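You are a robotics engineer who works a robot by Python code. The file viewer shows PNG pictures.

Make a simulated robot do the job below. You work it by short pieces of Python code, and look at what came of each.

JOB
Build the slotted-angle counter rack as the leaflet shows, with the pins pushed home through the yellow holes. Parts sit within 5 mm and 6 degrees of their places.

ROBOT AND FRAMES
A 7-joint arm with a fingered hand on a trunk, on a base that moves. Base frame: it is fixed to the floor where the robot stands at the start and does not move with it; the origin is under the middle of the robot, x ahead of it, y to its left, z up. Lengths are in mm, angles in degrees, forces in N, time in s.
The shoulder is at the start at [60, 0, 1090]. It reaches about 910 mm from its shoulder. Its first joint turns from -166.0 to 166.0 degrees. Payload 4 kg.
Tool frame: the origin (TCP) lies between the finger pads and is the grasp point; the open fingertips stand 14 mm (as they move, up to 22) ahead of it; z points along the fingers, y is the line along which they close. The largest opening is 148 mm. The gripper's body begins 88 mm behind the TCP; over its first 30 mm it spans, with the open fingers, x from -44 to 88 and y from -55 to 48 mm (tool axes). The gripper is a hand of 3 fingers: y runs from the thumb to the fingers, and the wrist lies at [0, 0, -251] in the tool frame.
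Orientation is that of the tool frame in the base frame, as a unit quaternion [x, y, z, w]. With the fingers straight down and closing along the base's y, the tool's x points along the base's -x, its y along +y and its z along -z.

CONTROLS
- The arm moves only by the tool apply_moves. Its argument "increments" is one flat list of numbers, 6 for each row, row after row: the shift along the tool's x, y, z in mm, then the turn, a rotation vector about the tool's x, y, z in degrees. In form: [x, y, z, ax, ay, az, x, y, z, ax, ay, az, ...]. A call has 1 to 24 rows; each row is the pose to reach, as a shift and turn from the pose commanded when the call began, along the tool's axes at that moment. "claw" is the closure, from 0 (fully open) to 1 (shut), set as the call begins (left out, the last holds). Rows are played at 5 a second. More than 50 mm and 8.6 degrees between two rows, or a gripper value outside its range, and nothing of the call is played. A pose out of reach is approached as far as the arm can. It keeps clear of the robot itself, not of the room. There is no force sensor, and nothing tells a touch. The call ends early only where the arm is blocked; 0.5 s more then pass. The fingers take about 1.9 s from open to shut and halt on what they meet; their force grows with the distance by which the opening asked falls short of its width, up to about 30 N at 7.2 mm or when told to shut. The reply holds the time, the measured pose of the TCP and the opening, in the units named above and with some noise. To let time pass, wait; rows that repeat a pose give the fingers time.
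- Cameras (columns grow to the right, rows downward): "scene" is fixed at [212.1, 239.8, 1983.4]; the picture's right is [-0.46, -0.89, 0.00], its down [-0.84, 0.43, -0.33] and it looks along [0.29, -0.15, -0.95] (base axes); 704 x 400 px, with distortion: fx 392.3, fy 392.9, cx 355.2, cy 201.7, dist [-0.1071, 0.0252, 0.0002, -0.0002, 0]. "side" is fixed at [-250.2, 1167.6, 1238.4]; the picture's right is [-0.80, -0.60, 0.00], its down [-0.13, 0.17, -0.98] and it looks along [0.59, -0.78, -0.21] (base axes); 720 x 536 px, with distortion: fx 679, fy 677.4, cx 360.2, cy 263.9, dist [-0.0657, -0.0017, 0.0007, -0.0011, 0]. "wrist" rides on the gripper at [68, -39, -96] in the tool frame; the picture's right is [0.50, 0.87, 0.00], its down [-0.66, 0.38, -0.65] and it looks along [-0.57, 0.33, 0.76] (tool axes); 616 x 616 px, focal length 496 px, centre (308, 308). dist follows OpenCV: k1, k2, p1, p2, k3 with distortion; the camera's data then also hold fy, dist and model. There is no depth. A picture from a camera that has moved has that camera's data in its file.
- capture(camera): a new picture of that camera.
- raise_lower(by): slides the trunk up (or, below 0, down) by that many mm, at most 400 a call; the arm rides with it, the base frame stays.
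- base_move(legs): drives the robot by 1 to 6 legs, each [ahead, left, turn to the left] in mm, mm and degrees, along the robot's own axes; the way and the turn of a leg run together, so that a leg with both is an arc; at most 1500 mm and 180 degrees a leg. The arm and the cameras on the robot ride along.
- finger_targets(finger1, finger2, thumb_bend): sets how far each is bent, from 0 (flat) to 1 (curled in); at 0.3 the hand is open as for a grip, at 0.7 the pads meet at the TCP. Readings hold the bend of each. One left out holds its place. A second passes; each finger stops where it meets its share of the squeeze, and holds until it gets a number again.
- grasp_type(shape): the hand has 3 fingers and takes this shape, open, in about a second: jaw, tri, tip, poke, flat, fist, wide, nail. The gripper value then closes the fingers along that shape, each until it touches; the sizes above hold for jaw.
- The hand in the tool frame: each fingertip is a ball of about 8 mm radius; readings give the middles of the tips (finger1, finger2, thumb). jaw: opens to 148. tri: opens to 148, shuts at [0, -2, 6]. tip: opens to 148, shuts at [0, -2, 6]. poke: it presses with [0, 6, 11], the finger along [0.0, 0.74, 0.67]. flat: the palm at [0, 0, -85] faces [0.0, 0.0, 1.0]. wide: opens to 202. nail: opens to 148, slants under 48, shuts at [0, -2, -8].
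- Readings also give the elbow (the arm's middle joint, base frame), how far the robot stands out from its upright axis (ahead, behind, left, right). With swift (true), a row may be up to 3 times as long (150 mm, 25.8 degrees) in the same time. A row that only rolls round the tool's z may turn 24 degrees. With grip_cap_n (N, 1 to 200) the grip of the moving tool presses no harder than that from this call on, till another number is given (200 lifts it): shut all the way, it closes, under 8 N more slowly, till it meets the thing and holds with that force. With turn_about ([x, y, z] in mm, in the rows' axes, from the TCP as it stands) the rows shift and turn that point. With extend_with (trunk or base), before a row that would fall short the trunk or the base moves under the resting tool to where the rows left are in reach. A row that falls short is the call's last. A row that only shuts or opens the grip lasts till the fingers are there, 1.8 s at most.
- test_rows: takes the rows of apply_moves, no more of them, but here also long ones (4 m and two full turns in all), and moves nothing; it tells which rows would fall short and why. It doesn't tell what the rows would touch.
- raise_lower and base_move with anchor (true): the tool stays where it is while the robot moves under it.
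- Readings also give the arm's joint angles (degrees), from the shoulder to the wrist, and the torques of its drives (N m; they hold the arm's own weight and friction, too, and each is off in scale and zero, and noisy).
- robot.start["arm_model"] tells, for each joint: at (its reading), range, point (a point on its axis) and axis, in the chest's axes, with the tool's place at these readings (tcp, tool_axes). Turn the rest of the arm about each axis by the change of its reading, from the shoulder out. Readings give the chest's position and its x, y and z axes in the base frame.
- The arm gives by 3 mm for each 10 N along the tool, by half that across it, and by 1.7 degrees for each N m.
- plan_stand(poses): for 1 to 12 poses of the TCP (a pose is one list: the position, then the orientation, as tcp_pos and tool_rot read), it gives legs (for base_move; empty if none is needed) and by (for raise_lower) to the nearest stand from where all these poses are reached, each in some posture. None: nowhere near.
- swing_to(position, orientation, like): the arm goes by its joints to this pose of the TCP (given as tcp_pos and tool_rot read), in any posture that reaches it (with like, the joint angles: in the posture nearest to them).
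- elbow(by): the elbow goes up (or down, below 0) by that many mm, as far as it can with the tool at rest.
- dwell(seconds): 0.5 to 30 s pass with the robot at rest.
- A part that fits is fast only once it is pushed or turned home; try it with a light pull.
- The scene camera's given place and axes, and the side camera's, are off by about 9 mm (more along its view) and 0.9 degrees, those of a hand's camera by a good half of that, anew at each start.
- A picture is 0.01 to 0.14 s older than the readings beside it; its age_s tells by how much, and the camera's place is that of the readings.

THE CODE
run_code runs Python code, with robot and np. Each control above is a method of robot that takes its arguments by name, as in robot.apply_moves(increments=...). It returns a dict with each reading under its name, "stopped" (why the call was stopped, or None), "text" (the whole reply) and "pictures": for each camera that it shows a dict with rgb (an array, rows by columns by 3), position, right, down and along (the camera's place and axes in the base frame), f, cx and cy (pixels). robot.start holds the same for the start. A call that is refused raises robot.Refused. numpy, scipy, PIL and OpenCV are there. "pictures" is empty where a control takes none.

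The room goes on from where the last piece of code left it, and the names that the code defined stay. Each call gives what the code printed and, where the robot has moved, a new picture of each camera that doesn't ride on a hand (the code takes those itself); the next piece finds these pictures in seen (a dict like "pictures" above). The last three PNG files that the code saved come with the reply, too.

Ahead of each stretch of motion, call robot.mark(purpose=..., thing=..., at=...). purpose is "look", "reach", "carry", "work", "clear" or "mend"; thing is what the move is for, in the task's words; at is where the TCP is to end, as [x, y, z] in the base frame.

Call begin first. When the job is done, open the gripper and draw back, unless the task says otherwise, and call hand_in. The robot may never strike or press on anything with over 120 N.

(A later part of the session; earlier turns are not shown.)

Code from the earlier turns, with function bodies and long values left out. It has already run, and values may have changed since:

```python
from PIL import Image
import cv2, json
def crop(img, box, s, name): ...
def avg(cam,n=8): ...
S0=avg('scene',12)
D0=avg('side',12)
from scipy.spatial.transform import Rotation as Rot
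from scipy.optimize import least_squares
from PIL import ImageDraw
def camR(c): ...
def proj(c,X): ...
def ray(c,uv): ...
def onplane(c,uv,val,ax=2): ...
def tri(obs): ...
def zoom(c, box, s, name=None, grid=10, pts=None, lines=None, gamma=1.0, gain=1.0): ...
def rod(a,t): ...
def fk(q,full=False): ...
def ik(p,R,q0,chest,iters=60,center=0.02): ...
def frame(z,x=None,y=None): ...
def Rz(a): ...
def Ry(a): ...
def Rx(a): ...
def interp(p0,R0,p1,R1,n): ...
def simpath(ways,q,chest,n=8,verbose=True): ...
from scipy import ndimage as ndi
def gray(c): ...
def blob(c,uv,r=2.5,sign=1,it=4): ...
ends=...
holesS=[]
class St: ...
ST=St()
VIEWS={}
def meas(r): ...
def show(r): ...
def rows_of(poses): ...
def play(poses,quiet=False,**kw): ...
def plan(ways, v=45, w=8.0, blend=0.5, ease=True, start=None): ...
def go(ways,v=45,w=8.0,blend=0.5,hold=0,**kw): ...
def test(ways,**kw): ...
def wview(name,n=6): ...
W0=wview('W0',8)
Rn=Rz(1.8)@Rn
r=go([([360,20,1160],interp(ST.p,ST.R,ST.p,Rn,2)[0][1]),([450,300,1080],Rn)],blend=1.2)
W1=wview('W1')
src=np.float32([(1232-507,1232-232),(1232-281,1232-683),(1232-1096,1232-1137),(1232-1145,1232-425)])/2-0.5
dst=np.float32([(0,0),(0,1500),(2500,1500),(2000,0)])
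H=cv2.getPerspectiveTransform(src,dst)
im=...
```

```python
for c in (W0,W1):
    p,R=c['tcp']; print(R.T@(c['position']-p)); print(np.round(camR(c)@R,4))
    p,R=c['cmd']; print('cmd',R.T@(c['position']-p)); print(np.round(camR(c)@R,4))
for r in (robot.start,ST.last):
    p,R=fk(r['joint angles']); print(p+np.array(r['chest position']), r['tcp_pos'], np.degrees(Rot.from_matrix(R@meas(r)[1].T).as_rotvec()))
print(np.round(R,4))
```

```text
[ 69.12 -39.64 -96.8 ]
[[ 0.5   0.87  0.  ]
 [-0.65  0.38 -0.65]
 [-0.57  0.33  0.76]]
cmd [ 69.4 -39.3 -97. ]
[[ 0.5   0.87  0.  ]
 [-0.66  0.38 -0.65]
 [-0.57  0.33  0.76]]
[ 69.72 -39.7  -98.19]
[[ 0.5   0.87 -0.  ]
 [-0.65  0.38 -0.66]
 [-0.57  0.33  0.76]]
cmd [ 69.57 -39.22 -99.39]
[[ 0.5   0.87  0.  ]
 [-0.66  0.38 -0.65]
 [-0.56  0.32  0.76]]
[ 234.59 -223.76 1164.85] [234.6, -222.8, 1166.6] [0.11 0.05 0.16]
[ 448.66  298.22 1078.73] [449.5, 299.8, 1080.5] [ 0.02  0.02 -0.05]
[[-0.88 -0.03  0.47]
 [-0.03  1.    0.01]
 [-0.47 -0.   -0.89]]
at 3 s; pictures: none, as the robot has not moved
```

```python
np.set_printoptions(precision=2,suppress=True,linewidth=170)
MC=np.array([[0.5,0.866,0],[-0.6553,0.3783,-0.6538],[-0.5662,0.3269,0.7567]]); U,_,Vt=np.linalg.svd(MC); MC=U@Vt
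MP=np.array([68.3,-39.4,-96.2])
def pert(c,d):
    q={k:c[k] for k in c if k in('f','fy','cx','cy','dist','rgb','f32')}
    M=camR(c)@Rot.from_rotvec(np.radians(d[3:6])).as_matrix().T
    q['position']=np.array(c['position'])+d[:3]; q['right'],q['down'],q['along']=M; return q
def wcam(c,he,dv=np.zeros(6),pose=None):
    p,R=pose if pose is not None else c['tcp']
    R=Rot.from_rotvec(np.radians(dv[3:6])).as_matrix()@R; p=p+dv[:3]
    M=MC@Rot.from_rotvec(np.radians(he[3:6])).as_matrix().T
    q={k:c[k] for k in c if k in('f','cx','cy','rgb','f32')}
    if len(he)>6: q['f']=c['f']+he[6]
    q['position']=p+R@(MP+he[:3]); q['right'],q['down'],q['along']=M@R.T; return q
class BA:
    def __init__(s): s.v={}; s.pr={}; s.obs=[]; s.extra=[]
    def add(s,n,val,sig=None):
        s.v[n]=np.atleast_1d(np.array(val,float))
        if sig is not None: s.pr[n]=(s.v[n].copy(),np.ones_like(s.v[n])*np.array(sig,float))
    def cam(s,n,v=None):
        v=v or s.v
        if n=='S': return pert(S0,v['S'])
        if n=='D': return pert(D0,v['D'])
        return wcam(VIEWS[n],v['he'],v['v'+n])
    def res(s,v,detail=False):
        cams={};out=[]
        for n,(m,sg) in s.pr.items(): out.append((v[n]-m)/sg)
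        for cn,f,uv,sg,tag in s.obs:
            if cn not in cams: cams[cn]=s.cam(cn,v)
            e=proj(cams[cn],f(v))-np.atleast_2d(uv); out.append(e.ravel()/sg)
            if detail and np.abs(e).max()>detail: print(cn,tag,'max',np.abs(e).max().round(2),'mean',e.mean(0))
        for f in s.extra: out.append(np.atleast_1d(f(v,cams)))
        return np.concatenate(out)
    def solve(s,free=None):
        ns=[n for n in s.v if free is None or n in free]; sz=np.cumsum([0]+[len(s.v[n]) for n in ns])
        def un(x):
            v=dict(s.v); v.update({n:x[sz[i]:sz[i+1]] for i,n in enumerate(ns)}); return v
        r=least_squares(lambda x:s.res(un(x)),np.concatenate([s.v[n] for n in ns]),loss='soft_l1',f_scale=2,x_scale='jac',max_nfev=40)
        s.v=un(r.x); C=np.linalg.pinv(r.jac.T@r.jac); sd=np.sqrt(np.diag(C)); s.sd={n:sd[sz[i]:sz[i+1]] for i,n in enumerate(ns)}
        print('cost',round(2*r.cost,1),'n',len(r.fun))
    def rep(s,ns):
        for n in ns: print(n,s.v[n],'+-',s.sd.get(n))
    def view(s,n): s.add('v'+n,np.zeros(6),[.6]*3+[.2]*3)
    def pt(s,name,obs,sig=0.6):
        if name not in s.v: s.add(name,tri([(s.cam(cn),uv) for cn,uv in obs])[0])
        for cn,uv in obs: s.obs.append((cn,lambda v,name=name:v[name],np.array(uv,float),sig,name))
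B=BA()
B.add('S',np.zeros(6),[7,7,10,.7,.7,.7]); B.add('D',np.zeros(6),[9,9,7,.7,.7,.7]); B.add('he',np.zeros(7),[4,4,4,.45,.45,.45,0.3])
B.view('W0');B.view('W1'); B.add('zt',850,20)
# lying posts: origin on the outer corner line at mid length; x along, y=0 outer face of the upright flange, z=0 table
B.add('pd',[30,3,17,20,340],[2,0.7,2,0.1,5])  # width, thickness, hole offset, pitch, length
for i,y in enumerate([348,413,469,520]): B.add(f'post{i}',[463,y,1.8])
def postpt(v,i,L):
    a=v[f'post{i}']; return np.atleast_2d(L)@Rz(a[2]).T+np.array([a[0],a[1],v['zt'][0]])
def holeflat(v,i,ks): 
    w,t,h,pi,L=v['pd']; return postpt(v,i,[[(k-8)*pi,-h,t/2] for k in ks])
def holeup(v,i,ks,face=0.5):
    w,t,h,pi,L=v['pd']; return postpt(v,i,[[(k-8)*pi,-t*face,h] for k in ks])
for i in range(4): B.obs.append(('S',lambda v,i=i:holeflat(v,i,range(17)),holesS[i],0.4,f'flat{i}'))
def Z(box,s,pts): return np.array(pts,float)/s+np.array(box[:2])
w1=[[(146,523),(193,462),(245,396),(302,322),(365,240),(435,150),(514,48)],
    [(402,691),(458,641),(517,586),(583,527),(655,462),(734,391),(823,311),(922,223),(1033,123)],
    [(615,804),(676,762),(743,714),(816,663),(896,607),(983,547),(1079,479),(1186,404),(1305,320)],
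    [(789,903),(854,866),(925,825),(1003,781),(1087,733),(1180,680),(1281,622)]]
for i,l in enumerate(w1):
    uv=np.array([blob(W1,p,8) for p in Z((270,0),4,l)])
    B.obs.append(('W1',lambda v,i=i,n=len(l):holeflat(v,i,range(16,16-n,-1)),uv,0.5,f'flat{i}'))
w0f=[(146,826),(208,784),(272,740),(338,696),(407,650),(477,602),(551,552),(627,501),(705,449),(786,395),(869,339),(955,279)]
w0u=[(214,902),(279,861),(343,819),(412,774),(483,729),(555,682),(631,634),(709,584),(789,532),(872,479),(959,423)]
B.obs.append(('W0',lambda v:holeflat(v,0,range(16,4,-1)),np.array([blob(W0,p,4) for p in Z((470,360),7,w0f)]),0.5,'flat0'))
B.obs.append(('W0',lambda v:holeup(v,0,range(16,5,-1)),np.array([blob(W0,p,4.5) for p in Z((470,360),7,w0u)]),0.5,'up0'))
yel=[[(1204,260),(922,192),(668,130)],[(1038,327),(752,253),(496,184)],[(905,394),(616,312),(355,237)],[(769,457),(475,369),(213,290)]]
for i in range(4): B.obs.append(('D',lambda v,i=i:holeup(v,i,[3,8,13],0),Z((150,310),6,yel[i]),0.4,f'yel{i}'))
def pc(v,i,e,y,z):
    w,t,h,pi,L=v['pd']; return postpt(v,i,[e*L/2,y(w,t),z(w,t)])
topn=[(1424,265),(1260,341),(1135,403),(1003,474)]; topf=[(504,52),(331,101),(191,151),(48,199)]
tipf=[(73,521),(331,687),(544,800),None]; upf=[(162,686),(414,843),(625,950),(797,1043)]
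for i in range(4):
    B.obs.append(('D',lambda v,i=i:pc(v,i,-1,lambda w,t:-t/2,lambda w,t:w),Z((150,310),6,[topn[i]]),0.7,f'topn{i}'))
    B.obs.append(('D',lambda v,i=i:pc(v,i,1,lambda w,t:0,lambda w,t:w),Z((150,310),6,[topf[i]]),0.7,f'topf{i}'))
    B.obs.append(('W1',lambda v,i=i:pc(v,i,1,lambda w,t:-t/2,lambda w,t:w),Z((270,0),4,[upf[i]]),0.8,f'upf{i}'))
    if tipf[i]: B.obs.append(('W1',lambda v,i=i:pc(v,i,1,lambda w,t:-w,lambda w,t:t),Z((270,0),4,[tipf[i]]),0.8,f'tipf{i}'))
# base plate: centre x,y,yaw ; half depth, half width, thickness
B.add('base',[418,30,1.5]); B.add('bd',[102,174,4],[10,10,1.5])
def basept(v,L):
    a=v['base']; return np.atleast_2d(L)@Rz(a[2]).T+np.array([a[0],a[1],v['zt'][0]])
def bcorner(v,sx,sy): return basept(v,[sx*v['bd'][0],sy*v['bd'][1],v['bd'][2]])
for cn,sx,sy,uv in [('S',-1,-1,(456.3,239.8)),('W0',-1,-1,(336,173)),('D',-1,-1,(511,300.2)),('S',-1,1,(353.4,298.3)),('W0',-1,1,(608.3,313.5)),('D',-1,1,(430.4,343.4)),('S',1,1,(319.2,236.2)),('D',1,1,(336.6,323.8)),('W0',1,-1,(241.5,326))]:
    B.obs.append((cn,lambda v,sx=sx,sy=sy:bcorner(v,sx,sy),np.array(uv),0.6,f'plate{sx}{sy}'))
B.pt('pin1',[('S',(471.3,228.5)),('W0',(283.3,159.3)),('D',(519.4,288.6))])
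B.pt('pin2',[('S',(482,222)),('W0',(238.3,136.5)),('D',(526.6,285))])
B.pt('pin3',[('S',(492.7,215.8)),('W0',(191.8,113.3)),('D',(533,281.6))])
B.pt('leafTL',[('S',(127,170.8)),('W1',((1232-519)/2,(1232-177)/2)),('D',(62.3,196.7))],0.8)
B.pt('leafBR',[('S',(313.3,185.2)),('W1',((1232-1110)/2,(1232-1170)/2)),('W0',(379.5,458.2)),('D',(295.8,304.6))],1.2)
B.pt('signTL',[('S',(358,94.5)),('D',(313.5,234.4)),('W0',(172,533))],1.0)
for n,uv,X in [('f2',(536.7,157.5),(305.1,-181.5,1160.9)),('th',(590.3,156),(234.9,-304.4,1161)),('f1',(605.3,160),(163.7,-181.5,1160.4))]:
    B.obs.append(('D',lambda v,X=X:np.array(X),np.array(uv),1.0,n))
B.solve(); B.res(B.v,0.9); B.rep(['S','D','he','vW0','vW1','zt','pd','post0','post1','post2','post3','base','bd','pin1','pin2','pin3','leafTL','leafBR','signTL'])
```

```text
cost 96.6 n 402
W1 flat0 max 0.93 mean [0.06 0.01]
W1 flat3 max 1.31 mean [0.14 0.01]
S signTL max 1.22 mean [0.6  1.22]
S [ 0.97  5.59 -6.86  0.21 -0.95 -0.64] +- [5.3  5.24 2.63 0.23 0.28 0.16]
D [-7.34  8.63  4.71  0.06 -0.36  0.23] +- [4.26 4.63 2.81 0.1  0.1  0.16]
he [-7.96 -1.96  1.35 -0.54  0.02 -0.16 -0.01] +- [1.84 3.34 1.85 0.18 0.18 0.18 0.3 ]
vW0 [ 0.06  0.06  0.03 -0.09 -0.1  -0.01] +- [0.58 0.59 0.58 0.17 0.16 0.15]
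vW1 [ 0.09 -0.1  -0.02  0.15  0.14  0.15] +- [0.59 0.59 0.58 0.17 0.17 0.16]
zt [850.94] +- [1.87]
pd [ 29.05   3.31  17.07  19.95 338.76] +- [0.44 0.59 0.33 0.06 1.21]
post0 [485.26 355.45   1.19] +- [2.24 3.42 0.18]
post1 [488.58 420.77   1.06] +- [2.33 3.44 0.18]
post2 [485.45 475.87   1.26] +- [2.41 3.48 0.18]
post3 [484.21 526.15   1.34] +- [2.49 3.53 0.19]
base [430.68  35.47   1.47] +- [1.89 3.39 0.18]
bd [103.88 174.33   5.03] +- [0.52 0.51 0.71]
pin1 [ 336.36 -190.93  871.34] +- [1.78 3.39 1.84]
pin2 [ 337.45 -231.24  871.11] +- [1.79 3.38 1.89]
pin3 [ 338.6  -270.29  871.26] +- [1.81 3.38 1.95]
leafTL [ 829.25  576.08 1117.44] +- [3.32 3.83 1.86]
leafBR [684.56 156.4  855.53] +- [2.76 3.64 2.28]
signTL [845.6  -86.31 956.02] +- [3.38 3.83 2.31]
at 3 s; pictures: none, as the robot has not moved
```

```python
def toolcam(he):
    return wcam(W0,he,pose=(np.zeros(3),np.eye(3)))
g=gray(W0)
for v_ in (445,455,465,475,520,545):
    row=W0['f32'][v_,270:355].sum(1); d=np.abs(np.diff(row)); 
    l=np.argmax(d[:35]); r_=np.argmax(d[50:])+50; print(v_,270+l+1,270+r_+1,(540+l+r_+2)/2)
def fingcon(v,cams):
    c=toolcam(v['he']); uv=proj(c,[[-70.5,41.3,5.7]])
    return [(uv[0,0]-311.8)/1.5,(uv[0,1]-455)/6]
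B.extra.append(fingcon)
B.solve(); B.rep(['he','zt','pd','post0','base']); print(proj(toolcam(B.v['he']),[[-70.5,41.3,5.7]]))
t28=np.radians(28)
def Rnear(yaw,t=28): t=np.radians(t); return Rz(yaw)@frame([np.sin(t),0,-np.cos(t)],x=[-1,0,0])
Rn=Rnear(B.v['post0'][2])
g0=postpt(B.v,0,[-60,-1.5,20])[0]; print(g0)
r=go([(g0-Rn[:,2]*60,Rn)],claw=0.8,hold=2)
print(r['fingertips'],r['bend'])
W2=wview('W2'); D2=avg('side',6); S2=avg('scene',6)
zoom(W2,(0,0,616,616),2,'a.png',grid=40,gamma=0.8)
zoom(D2,(280,180,460,380),6,'b.png',gamma=0.8)
```

```text
445 286 337 311.5
455 283 340 311.5
465 282 342 312.0
475 282 342 312.0
520 284 342 313.0
545 282 345 313.5
cost 98.8 n 404
he [-6.38  1.08  1.71 -0.53  0.02 -0.17  0.01] +- [1.36 1.07 1.6  0.18 0.18 0.18 0.3 ]
zt [850.18] +- [1.73]
pd [ 29.05   3.31  17.08  19.96 338.79] +- [0.44 0.59 0.33 0.06 1.21]
post0 [483.93 358.43   1.21] +- [1.71 1.44 0.18]
base [429.38  38.37   1.48] +- [1.43 1.27 0.17]
[[312.1  449.66]]
[423.98 355.66 870.18]
t=5.3 stop=None tcp=[396.8 353.6 922.8] err=[ 0.98 -1.47 -0.36] rot_err=[ 0.   -0.13  0.21] w=45.6 q=[-30.  31.  34. 115. -67.  44.  20.]
[[23.6, 12.5, 5.9], [-22.7, 12.4, 5.9], [0.0, -36.9, 5.7]] [0.6, 0.6, 0.55]
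at 5 s; pictures: scene, side, a.png, b.png
```

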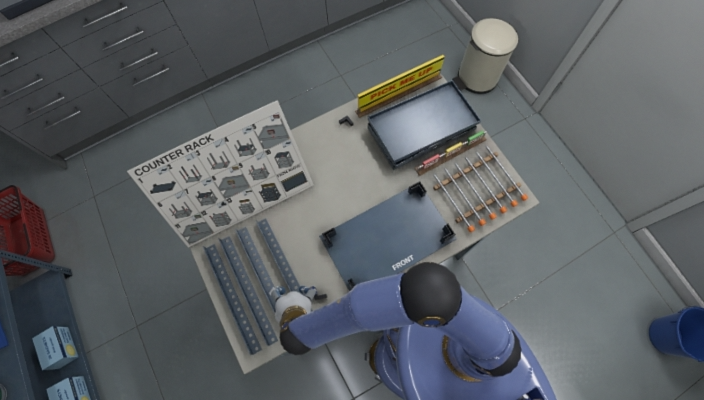

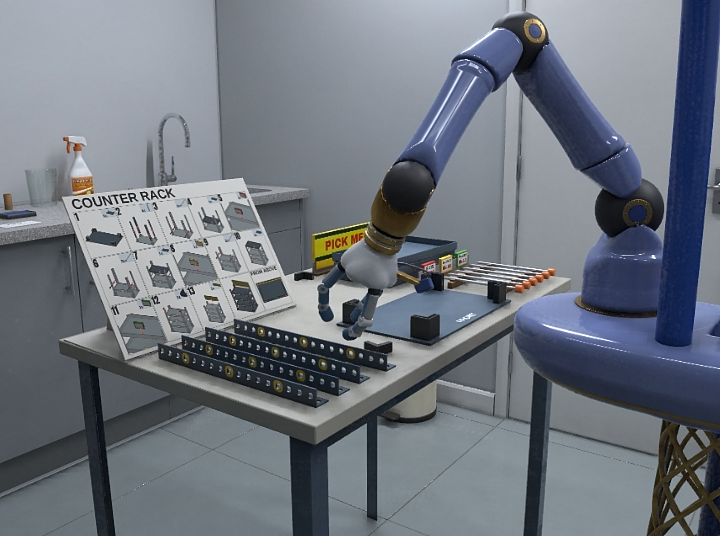

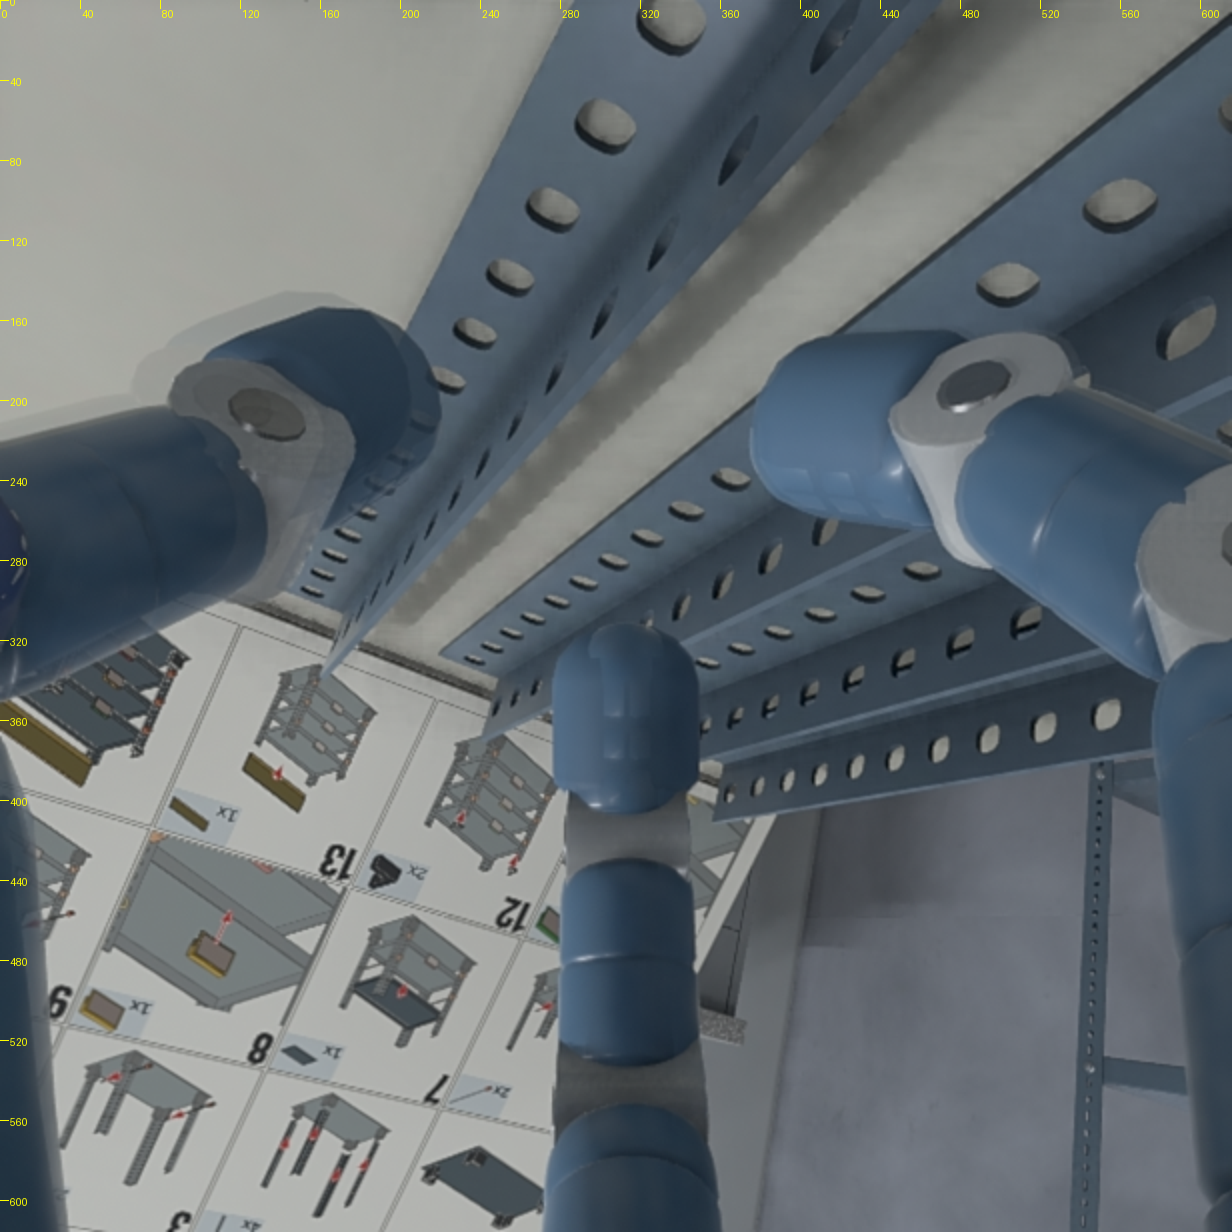

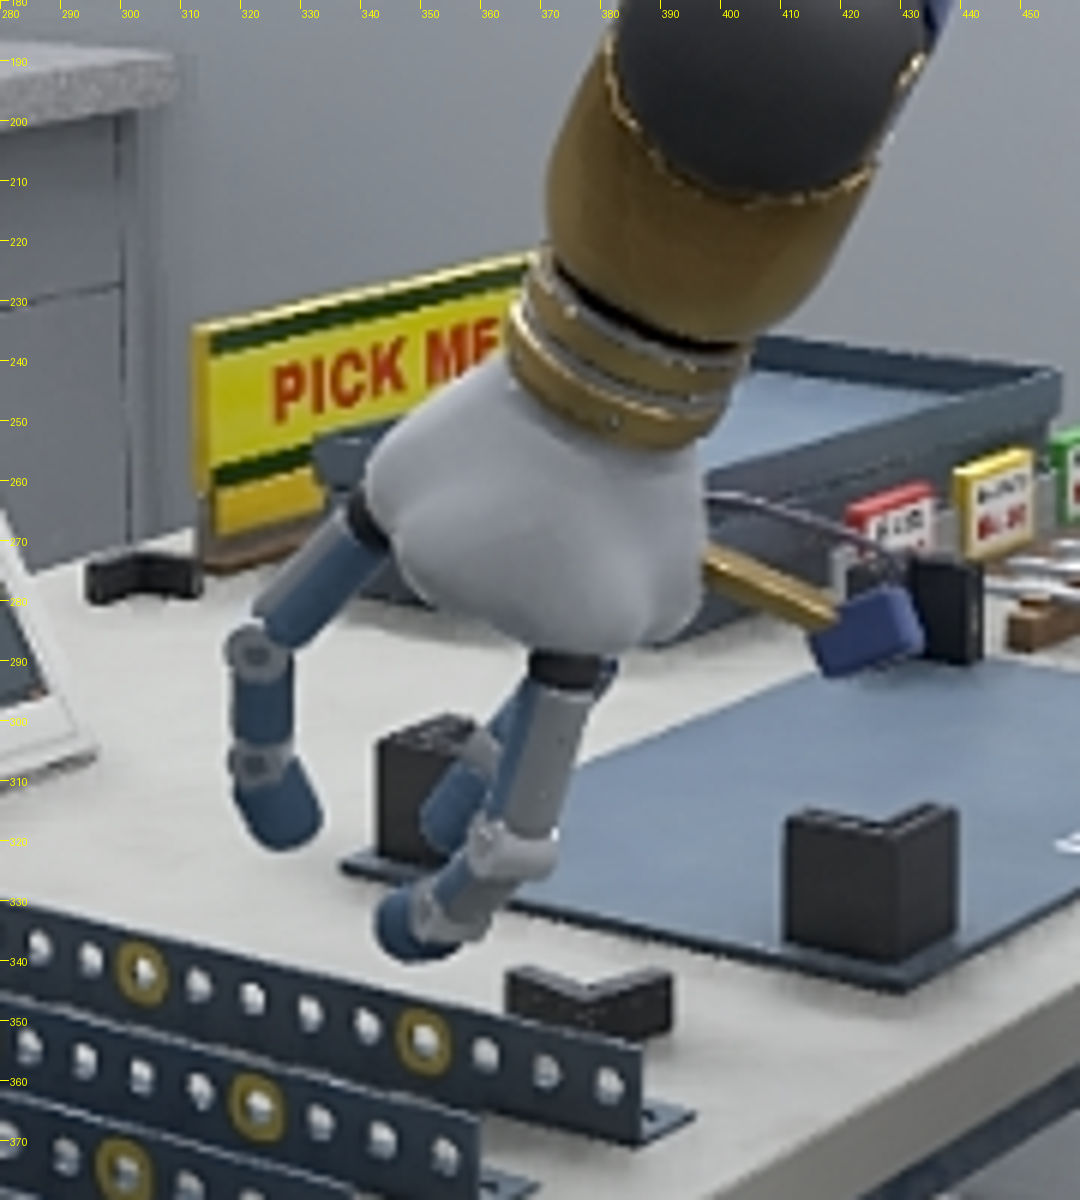

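```python
W2=wview('W2'); B.view('W2')
c=B.cam('W2')
def auto_holes(cn,f,rscale=4.5,keep=None,sig=0.6,tag=''):
    c=B.cam(cn); X=f(B.v); uv=proj(c,X); out=[]
    for x,p in zip(X,uv):
        d=(x-c['position'])@c['along']; out.append(blob(c,p,max(2.5,rscale*c['f']/d)))
    return np.array(out),uv
pts=np.r_[tuple(holeflat(B.v,i,range(17)) for i in range(4))+(holeup(B.v,3,range(17)),)]
pts=pts[((pts-c['position'])@c['along'])>50]
zoom(c,(0,0,616,616),2,'a.png',grid=40,pts=pts)
print(np.round(proj(c,holeflat(B.v,0,range(17)))))
```

```text
[[ 541. -273.]
 [ 455. -145.]
 [ 394.  -55.]
 [ 350.   12.]
 [ 315.   63.]
 [ 287.  104.]
 [ 265.  137.]
 [ 246.  165.]
 [ 231.  188.]
 [ 217.  208.]
 [ 206.  226.]
 [ 196.  241.]
 [ 187.  254.]
 [ 179.  266.]
 [ 172.  276.]
 [ 165.  286.]
 [ 160.  294.]]
at 5 s; pictures: a.png
```

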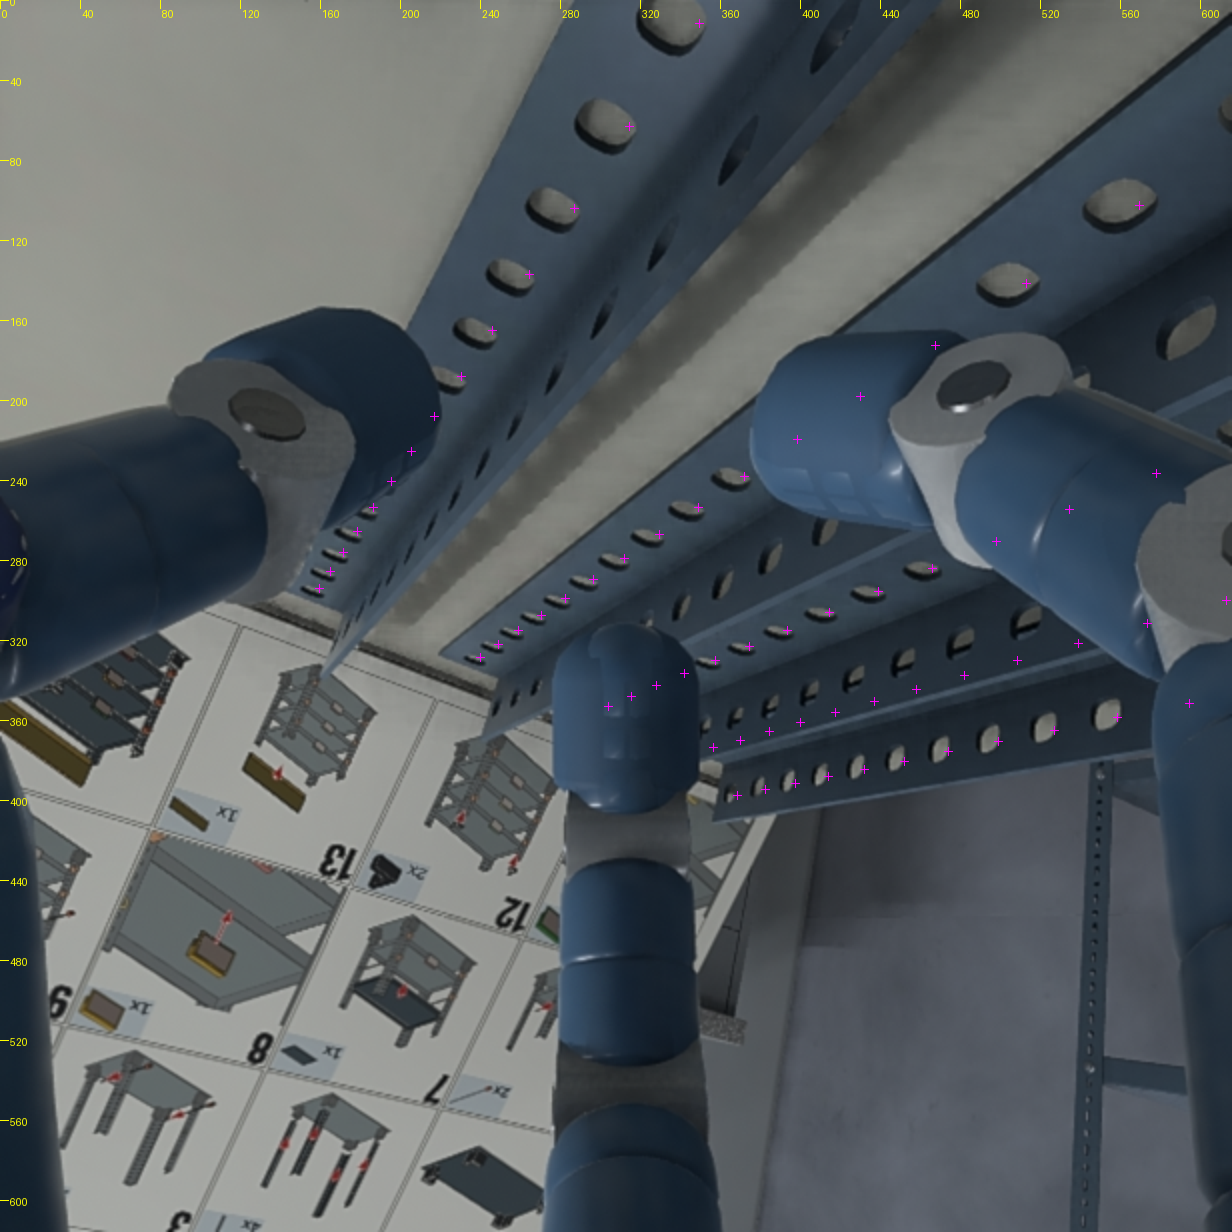

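```python
def picpose(c):
    R=camR(c).T@MC; return np.array(c['position'])-R@MP,R
for n in VIEWS:
    c=VIEWS[n]; p,R=picpose(c); pc_,Rc=c['cmd']; pt_,Rt=c['tcp']
    print(n,'pic-cmd',p-pc_,np.degrees(Rot.from_matrix(R@Rc.T).as_rotvec()),'tcp-cmd',pt_-pc_,np.degrees(Rot.from_matrix(Rt@Rc.T).as_rotvec()))
print(W2['ps'])
w2={0:([4,5,6,7,13,14,15,16],[(605,124),(553,207),(510,274),(475,330),(347,534),(335,554),(323,573),(312,590)]),
    1:([4,5,9,10,11,12,13,14,15,16],[(1120,202),(1008,282),(731,477),(686,509),(648,537),(613,561),(584,581),(557,601),(533,617),(511,632)])}
c=B.cam('W2')
for i in (1,2): print(i,np.round(proj(c,holeflat(B.v,i,range(17)))*2).tolist())
print(np.round(proj(c,holeup(B.v,3,range(17)))*2).tolist())
```

```text
W0 pic-cmd [-1.    0.01  0.83] [-0.01 -0.03 -0.06] tcp-cmd [-0.2  0.2  0.2] [ 0.    0.   -0.11]
W1 pic-cmd [-2.66 -0.29  1.84] [-0.23  0.12 -0.1 ] tcp-cmd [-0.5 -0.2  0.5] [-0.28  0.23 -0.22]
W2 pic-cmd [ 1.48 -0.72  0.91] [-0.05 -0.04  0.21] tcp-cmd [ 0.98 -1.47 -0.36] [ 0.   -0.13  0.21]
[[292.8 312.4 976.9]
 [292.8 312.4 976.9]
 [292.8 312.4 976.9]
 [292.8 312.4 976.9]
 [292.8 312.4 976.9]
 [292.8 312.4 976.9]]
1 [[1473.0, -22.0], [1283.0, 107.0], [1139.0, 206.0], [1026.0, 283.0], [935.0, 345.0], [861.0, 397.0], [798.0, 440.0], [745.0, 476.0], [699.0, 507.0], [659.0, 535.0], [624.0, 559.0], [593.0, 580.0], [566.0, 599.0], [541.0, 616.0], [519.0, 631.0], [499.0, 645.0], [480.0, 657.0]]
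2 [[1740.0, 224.0], [1541.0, 309.0], [1385.0, 376.0], [1259.0, 429.0], [1156.0, 473.0], [1070.0, 510.0], [996.0, 541.0], [933.0, 568.0], [878.0, 592.0], [830.0, 612.0], [787.0, 630.0], [749.0, 646.0], [715.0, 661.0], [685.0, 674.0], [657.0, 686.0], [632.0, 696.0], [609.0, 706.0]]
[[1989.0, 540.0], [1783.0, 582.0], [1618.0, 616.0], [1482.0, 643.0], [1368.0, 666.0], [1272.0, 686.0], [1189.0, 703.0], [1117.0, 718.0], [1054.0, 731.0], [998.0, 742.0], [949.0, 752.0], [904.0, 761.0], [864.0, 769.0], [828.0, 777.0], [795.0, 783.0], [765.0, 789.0], [737.0, 795.0]]
at 5 s; pictures: none, as the robot has not moved
```

```python
def addholes(cn,fn,i,ks,uv2,s=2,sig=0.6):
    c=B.cam(cn); X=fn(B.v,i,ks); out=[]
    for x,p in zip(X,np.array(uv2,float)/s):
        d=(x-c['position'])@c['along']; out.append(blob(c,p,max(2.5,min(6.0*c['f']/d,22))))
    out=np.array(out); print(np.abs(out-np.array(uv2)/s).max())
    B.obs.append((cn,lambda v:fn(v,i,ks),out,sig,f'{fn.__name__}{i}'))
addholes('W2',holeflat,0,[4,5,6,7,13,14,15,16],w2[0][1])
addholes('W2',holeflat,1,[2,3,7,8,9,10,11,12,13,14],w2[1][1])
addholes('W2',holeflat,2,[7,8,9,10,11],[(922,570),(868,593),(821,614),(778,632),(741,648)])
addholes('W2',holeup,3,[7,8,9,10,11,12,13],[(1106,715),(1044,728),(989,739),(940,749),(896,758),(856,767),(820,774)])
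for n in ('W0','W1','W2'): B.pr['v'+n]=(np.zeros(6),np.array([1,1,1,.25,.25,.25]))
B.solve(); B.res(B.v,1.0); B.rep(['S','D','he','vW0','vW1','vW2','zt','pd','post0','post1','post2','post3','base','bd'])
def postlines(v,f):
    w,t,h,pi,L=v['pd']; xs=np.linspace(-L/2,L/2,35); out=[]
    for y,z in [(0,0),(0,w),(-t,w),(-t,t),(-w,t),(-w,0)]: out.append(f(np.c_[xs,xs*0+y,xs*0+z]))
    return out
c=B.cam('W2')
def vis(c,Ls): 
    o=[]
    for L in Ls:
        L=L[((L-c['position'])@c['along'])>30]
        if len(L)>1:o.append(L)
    return o
tp=np.array([[23.6,12.5,5.9],[-22.7,12.4,5.9],[0,-23.5,5.7]])
cc=toolcam(B.v['he']); print(proj(cc,tp)*2, (tp-cc['position'])@cc['along'])
im=zoom(c,(0,0,616,616),2,None,grid=40,lines=vis(c,postlines(B.v,lambda L:postpt(B.v,0,L))),gamma=0.7)
d=ImageDraw.Draw(im)
for p in tp:
    u,v_=proj(cc,p)[0]*2; r_=2*8*cc['f']/((p-cc['position'])@cc['along']); d.ellipse([u-r_,v_-r_,u+r_,v_+r_],outline=(255,0,0))
im.save('a.png')
```

```text
7.964443461718247
8.168341115476721
2.665386226262342
1.2223525485800337
cost 362.5 n 470
W1 flat1 max 1.05 mean [-0.22 -0.07]
W1 flat3 max 1.44 mean [0.21 0.03]
S signTL max 1.11 mean [0.76 1.11]
W2 holeflat0 max 8.61 mean [ 0.59 -1.85]
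W2 holeflat1 max 7.91 mean [-0.51  0.76]
W2 holeflat2 max 1.98 mean [-0.21 -0.25]
S [ 4.44  7.25 -7.84  0.24 -0.68 -0.63] +- [5.32 4.95 2.74 0.24 0.28 0.16]
D [-6.41 10.24  3.07 -0.   -0.32  0.16] +- [4.04 3.94 2.68 0.1  0.09 0.16]
he [-7.04  0.64  1.49 -0.75  0.28 -0.23  0.1 ] +- [1.38 1.16 1.6  0.19 0.17 0.19 0.3 ]
vW0 [ 0.37  0.08 -0.01 -0.31 -0.25 -0.07] +- [0.93 0.95 0.92 0.2  0.18 0.16]
vW1 [ 0.16 -1.83  0.58  0.13  0.12  0.13] +- [0.75 1.03 0.78 0.18 0.17 0.16]
vW2 [ 0.01  1.44 -0.19  0.23  0.22  0.21] +- [0.77 1.02 0.78 0.18 0.18 0.16]
zt [850.55] +- [1.64]
pd [ 29.02   3.23  17.28  19.88 337.68] +- [0.44 0.59 0.32 0.06 1.23]
post0 [483.16 357.96   1.03] +- [1.75 1.46 0.17]
post1 [486.43 422.82   1.12] +- [1.85 1.55 0.18]
post2 [483.21 478.33   1.18] +- [1.93 1.66 0.19]
post3 [481.94 528.61   1.34] +- [2.02 1.77 0.19]
base [428.59  38.27   1.47] +- [1.44 1.3  0.18]
bd [103.61 174.17   5.36] +- [0.53 0.55 0.7 ]
[[823.19 424.46]
 [619.77 674.3 ]
 [452.33 445.1 ]] [114.48 140.43 115.36]
at 5 s; pictures: a.png
```

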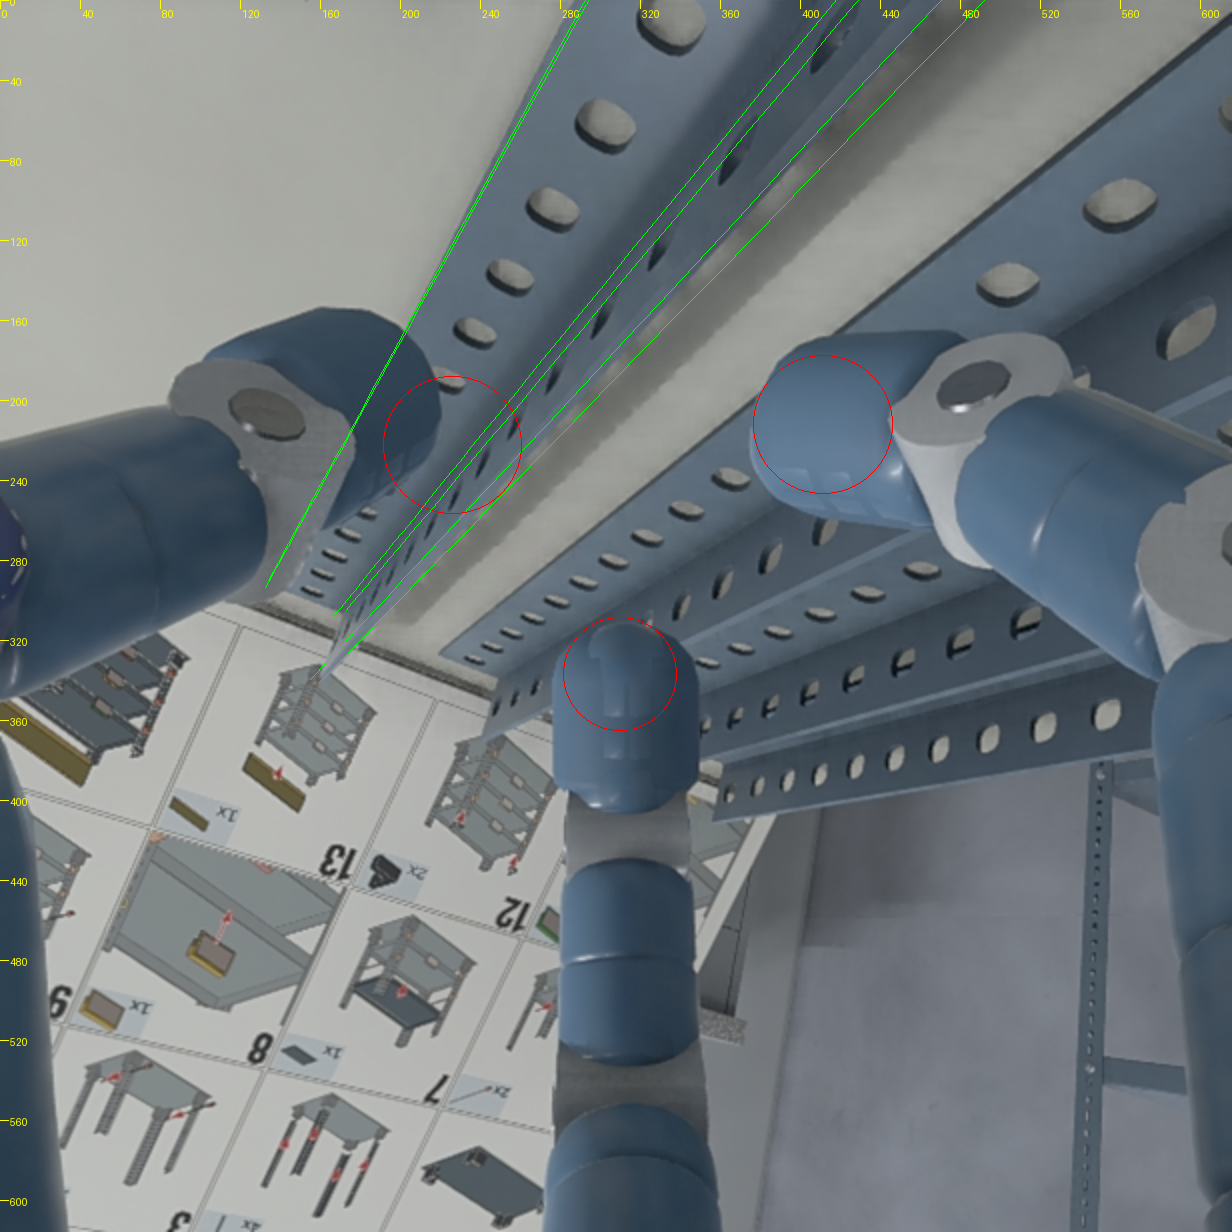

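```python
def cent(c,uv,r):
    im=c['f32']; g=im[...,0]-0.6*im[...,2]   # beige table against blue steel
    u,v=uv; ys,xs=np.mgrid[-r:r+.01:0.25,-r:r+.01:0.25]
    val=ndi.map_coordinates(g,[v-0.5+ys,u-0.5+xs],order=1); n=val.shape[0]//2
    th=(val[n-2:n+3,n-2:n+3].mean()+np.percentile(val,25))/2
    lab,_=ndi.label(val>th); m=lab==lab[n,n]
    return np.array([u+xs[m].mean(),v+ys[m].mean()])
B.obs=[o for o in B.obs if o[0] not in('W2',) and not (o[0]=='W1' and o[4].startswith('flat'))]
def addholes(cn,fn,i,ks,uv,sig=0.5):
    c=B.cam(cn); X=fn(B.v,i,ks); out=[]
    for x,p in zip(X,uv):
        d=(x-c['position'])@c['along']; out.append(cent(c,p,max(4,8*c['f']/d)))
    out=np.array(out); print(cn,i,np.abs(out-np.array(uv)).max().round(2),end='; ')
    B.obs.append((cn,lambda v:fn(v,i,ks),out,sig,f'{fn.__name__}{i}'))
for i,l in enumerate(w1): addholes('W1',holeflat,i,list(range(16,16-len(l),-1)),Z((270,0),4,l))
addholes('W2',holeflat,0,[4,5,6,7,13,14,15,16],np.array(w2[0][1])/2)
addholes('W2',holeflat,1,[2,3,7,8,9,10,11,12,13,14],np.array(w2[1][1])/2)
addholes('W2',holeflat,2,[7,8,9,10,11],np.array([(922,570),(868,593),(821,614),(778,632),(741,648)])/2)
addholes('W2',holeup,3,[7,8,9,10,11,12,13],np.array([(1106,715),(1044,728),(989,739),(940,749),(896,758),(856,767),(820,774)])/2)
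# edge observations: sample points on a 3D segment, find the strongest gradient across it
def find_edges(c,A,Bp,n=10,rng=3,sign=0,chan=None,ming=2.0):
    g=gray(c) if chan is None else chan(c['f32'])
    ts=np.linspace(0,1,n); X=A+(Bp-A)*ts[:,None]; uv=proj(c,X); uv2=proj(c,X+(Bp-A)*1e-3)
    out=[]
    for t,p,p2,x in zip(ts,uv,uv2,X):
        if (x-c['position'])@c['along']<20 or not(4<p[0]<g.shape[1]-4 and 4<p[1]<g.shape[0]-4): continue
        d=(p2-p)/np.linalg.norm(p2-p); nn=np.array([-d[1],d[0]]); ss=np.arange(-rng-1,rng+1.01,0.125)
        pr=np.mean([ndi.map_coordinates(g,[p[1]-.5+ss*nn[1]+k*d[1],p[0]-.5+ss*nn[0]+k*d[0]],order=1) for k in (-1.5,-.5,.5,1.5)],0)
        dp=ndi.gaussian_filter1d(pr,4,order=1)*8; dp=np.abs(dp) if sign==0 else dp*sign
        j=np.argmax(dp[8:-8])+8
        if dp[j]<ming or j in(8,len(ss)-9): continue
        out.append((t,p+nn*ss[j],nn))
    return out
def add_edge(cn,f,n=10,rng=3,sig=0.5,tag='',B_=None,**kw):
    b=B_ or B; c=b.cam(cn); A,Bp=f(b.v); E=find_edges(c,A,Bp,n,rng,**kw)
    if len(E)<2: print('no edge',cn,tag); return
    ts=np.array([e[0] for e in E]);P=np.array([e[1] for e in E]);N=np.array([e[2] for e in E])
    def res(v,cams):
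        if cn not in cams: cams[cn]=b.cam(cn,v)
        A,Bp=f(v); return ((proj(cams[cn],A+(Bp-A)*ts[:,None])-P)*N).sum(1)/sig
    res.tag=(cn,tag,sig); res.P=P; b.extra.append(res)
def edgerep(b,th=0.7):
    for f in b.extra:
        if hasattr(f,'tag'):
            e=f(b.v,{})*f.tag[2]
            if np.abs(e).max()>th: print(f.tag,len(e),'mean',e.mean().round(2),'max',np.abs(e).max().round(2))
B.solve()
def pedge(i,x0,x1,yz): 
    def f(v):
        w,t,h,pi,L=v['pd']; y,z=yz(w,t); return postpt(v,i,[[x0,y,z],[x1,y,z]])
    return f
rb=lambda im: im[...,0]-0.3*im[...,2]
add_edge('W2',pedge(0,-95,-10,lambda w,t:(-w,0)),rng=6,tag='p0 tip',chan=rb)
add_edge('W2',pedge(0,-100,150,lambda w,t:(0,w)),n=16,rng=9,tag='p0 top',chan=rb)
add_edge('W2',pedge(1,-10,160,lambda w,t:(-w,0)),rng=4,tag='p1 tip',chan=rb)
add_edge('W1',pedge(0,40,160,lambda w,t:(-w,0)),rng=3,tag='p0 tip',chan=rb)
add_edge('W1',pedge(0,40,150,lambda w,t:(0,w)),rng=3,tag='p0 top',chan=rb)
add_edge('W1',pedge(1,0,160,lambda w,t:(-w,0)),rng=3,tag='p1 tip',chan=rb)
add_edge('W1',pedge(1,0,150,lambda w,t:(0,w)),rng=3,tag='p1 top',chan=rb)
add_edge('W1',pedge(3,50,140,lambda w,t:(0,w)),rng=3,tag='p3 top',chan=rb)
B.solve(); B.res(B.v,1.0); edgerep(B); B.rep(['S','D','he','vW0','vW1','vW2','zt','pd','post0','post1','post2','post3','base','bd'])
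```

```text
W1 0 0.79; W1 1 0.77; W1 2 0.6; W1 3 0.57; W2 0 2.83; W2 1 1.3; W2 2 1.13; W2 3 0.94; cost 77.6 n 470
cost 153.8 n 553
D topn3 max 1.23 mean [-1.23 -0.04]
S signTL max 1.26 mean [0.39 1.26]
('W2', 'p0 top', 0.5) 16 mean -0.44 max 7.46
('W1', 'p0 top', 0.5) 10 mean 0.06 max 1.02
S [-4.73  2.41 -9.16  0.41 -1.22 -0.61] +- [5.27 4.61 2.64 0.22 0.27 0.15]
D [-9.44  7.38  4.63  0.07 -0.36  0.31] +- [3.92 3.64 2.58 0.1  0.09 0.16]
he [-5.71  1.6   2.37 -0.41 -0.12 -0.01 -0.13] +- [1.34 1.11 1.55 0.16 0.16 0.18 0.31]
vW0 [ 0.4   0.21  0.22 -0.1  -0.12  0.04] +- [0.93 0.95 0.92 0.18 0.17 0.15]
vW1 [-0.09 -0.81 -0.18  0.13  0.02  0.03] +- [0.73 0.77 0.72 0.16 0.16 0.15]
vW2 [0.29 0.52 0.16 0.09 0.07 0.03] +- [0.75 0.77 0.74 0.15 0.15 0.15]
zt [851.84] +- [1.55]
pd [ 27.97   1.51  15.67  19.99 338.85] +- [0.11 0.33 0.12 0.05 1.12]
post0 [484.66 354.88   1.37] +- [1.71 1.24 0.16]
post1 [488.25 420.21   1.27] +- [1.8  1.32 0.17]
post2 [485.1  475.23   1.42] +- [1.88 1.42 0.18]
post3 [483.84 525.35   1.39] +- [1.97 1.52 0.18]
base [429.87  36.72   1.44] +- [1.41 1.21 0.18]
bd [103.87 173.55   4.42] +- [0.52 0.52 0.65]
at 5 s; pictures: none, as the robot has not moved
```

```python
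B.extra=[f for f in B.extra if not(hasattr(f,'tag') and f.tag[:2]==('W2','p0 top'))]
B.add('pd',[28,2,16,20,340],[0.2,0.3,0.3,0.01,0.3])
add_edge('W2',pedge(0,-100,150,lambda w,t:(0,w)),n=16,rng=2,tag='p0 top',chan=rb)
B.solve(); B.rep(['he','zt','pd','post0'])
Rn=Rnear(B.v['post0'][2],30)
g0=postpt(B.v,0,[-50,-1+4,23.5])[0]; print(g0)
r=go([(g0+np.array([-8,0,24]),Rn)],claw=0.9,hold=4,v=25)
print(r['fingertips'],r['bend'],r['joint torques'])
W3=wview('W3'); B.view('W3'); B.pr['vW3']=(np.zeros(6),np.array([1,1,1,.25,.25,.25]))
c=B.cam('W3')
def drawtips(im,tp,s=2,off=(0,0)):
    cc=toolcam(B.v['he']); d=ImageDraw.Draw(im)
    for p in np.array(tp):
        u,v_=(proj(cc,p)[0]-off)*s; r_=s*8*cc['f']/((p-cc['position'])@cc['along']); d.ellipse([u-r_,v_-r_,u+r_,v_+r_],outline=(255,0,0))
    return im
im=zoom(c,(0,0,616,616),2,None,grid=40,lines=vis(c,postlines(B.v,lambda L:postpt(B.v,0,L))),gamma=0.7)
drawtips(im,r['fingertips']).save('a.png')
D3=avg('side',6); zoom(D3,(290,260,410,380),9,'b.png',gamma=0.8)
```

```text
cost 100.9 n 553
he [-5.74  1.67  2.47 -0.39 -0.13 -0.   -0.14] +- [1.34 1.12 1.5  0.16 0.15 0.18 0.31]
zt [851.47] +- [1.33]
pd [ 28.02   1.68  15.75  20.   339.84] +- [0.07 0.24 0.09 0.01 0.29]
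post0 [484.98 355.01   1.38] +- [1.55 1.17 0.16]
[434.93 356.81 874.97]
t=7.0 stop=None tcp=[427.  357.  897.6] err=[ 0.07  0.19 -1.37] rot_err=[-0.03  0.34  0.04] w=14.7 q=[-31.  36.  30. 112. -73.  42.  23.]
[[13.4, 8.4, 6.0], [-13.0, 8.3, 6.3], [0.2, -14.3, 5.9]] [0.66, 0.66, 0.66] [-0.12, -22.0, 2.14, -5.34, -0.39, 0.16, -0.08]
at 7 s; pictures: scene, side, a.png, b.png
```

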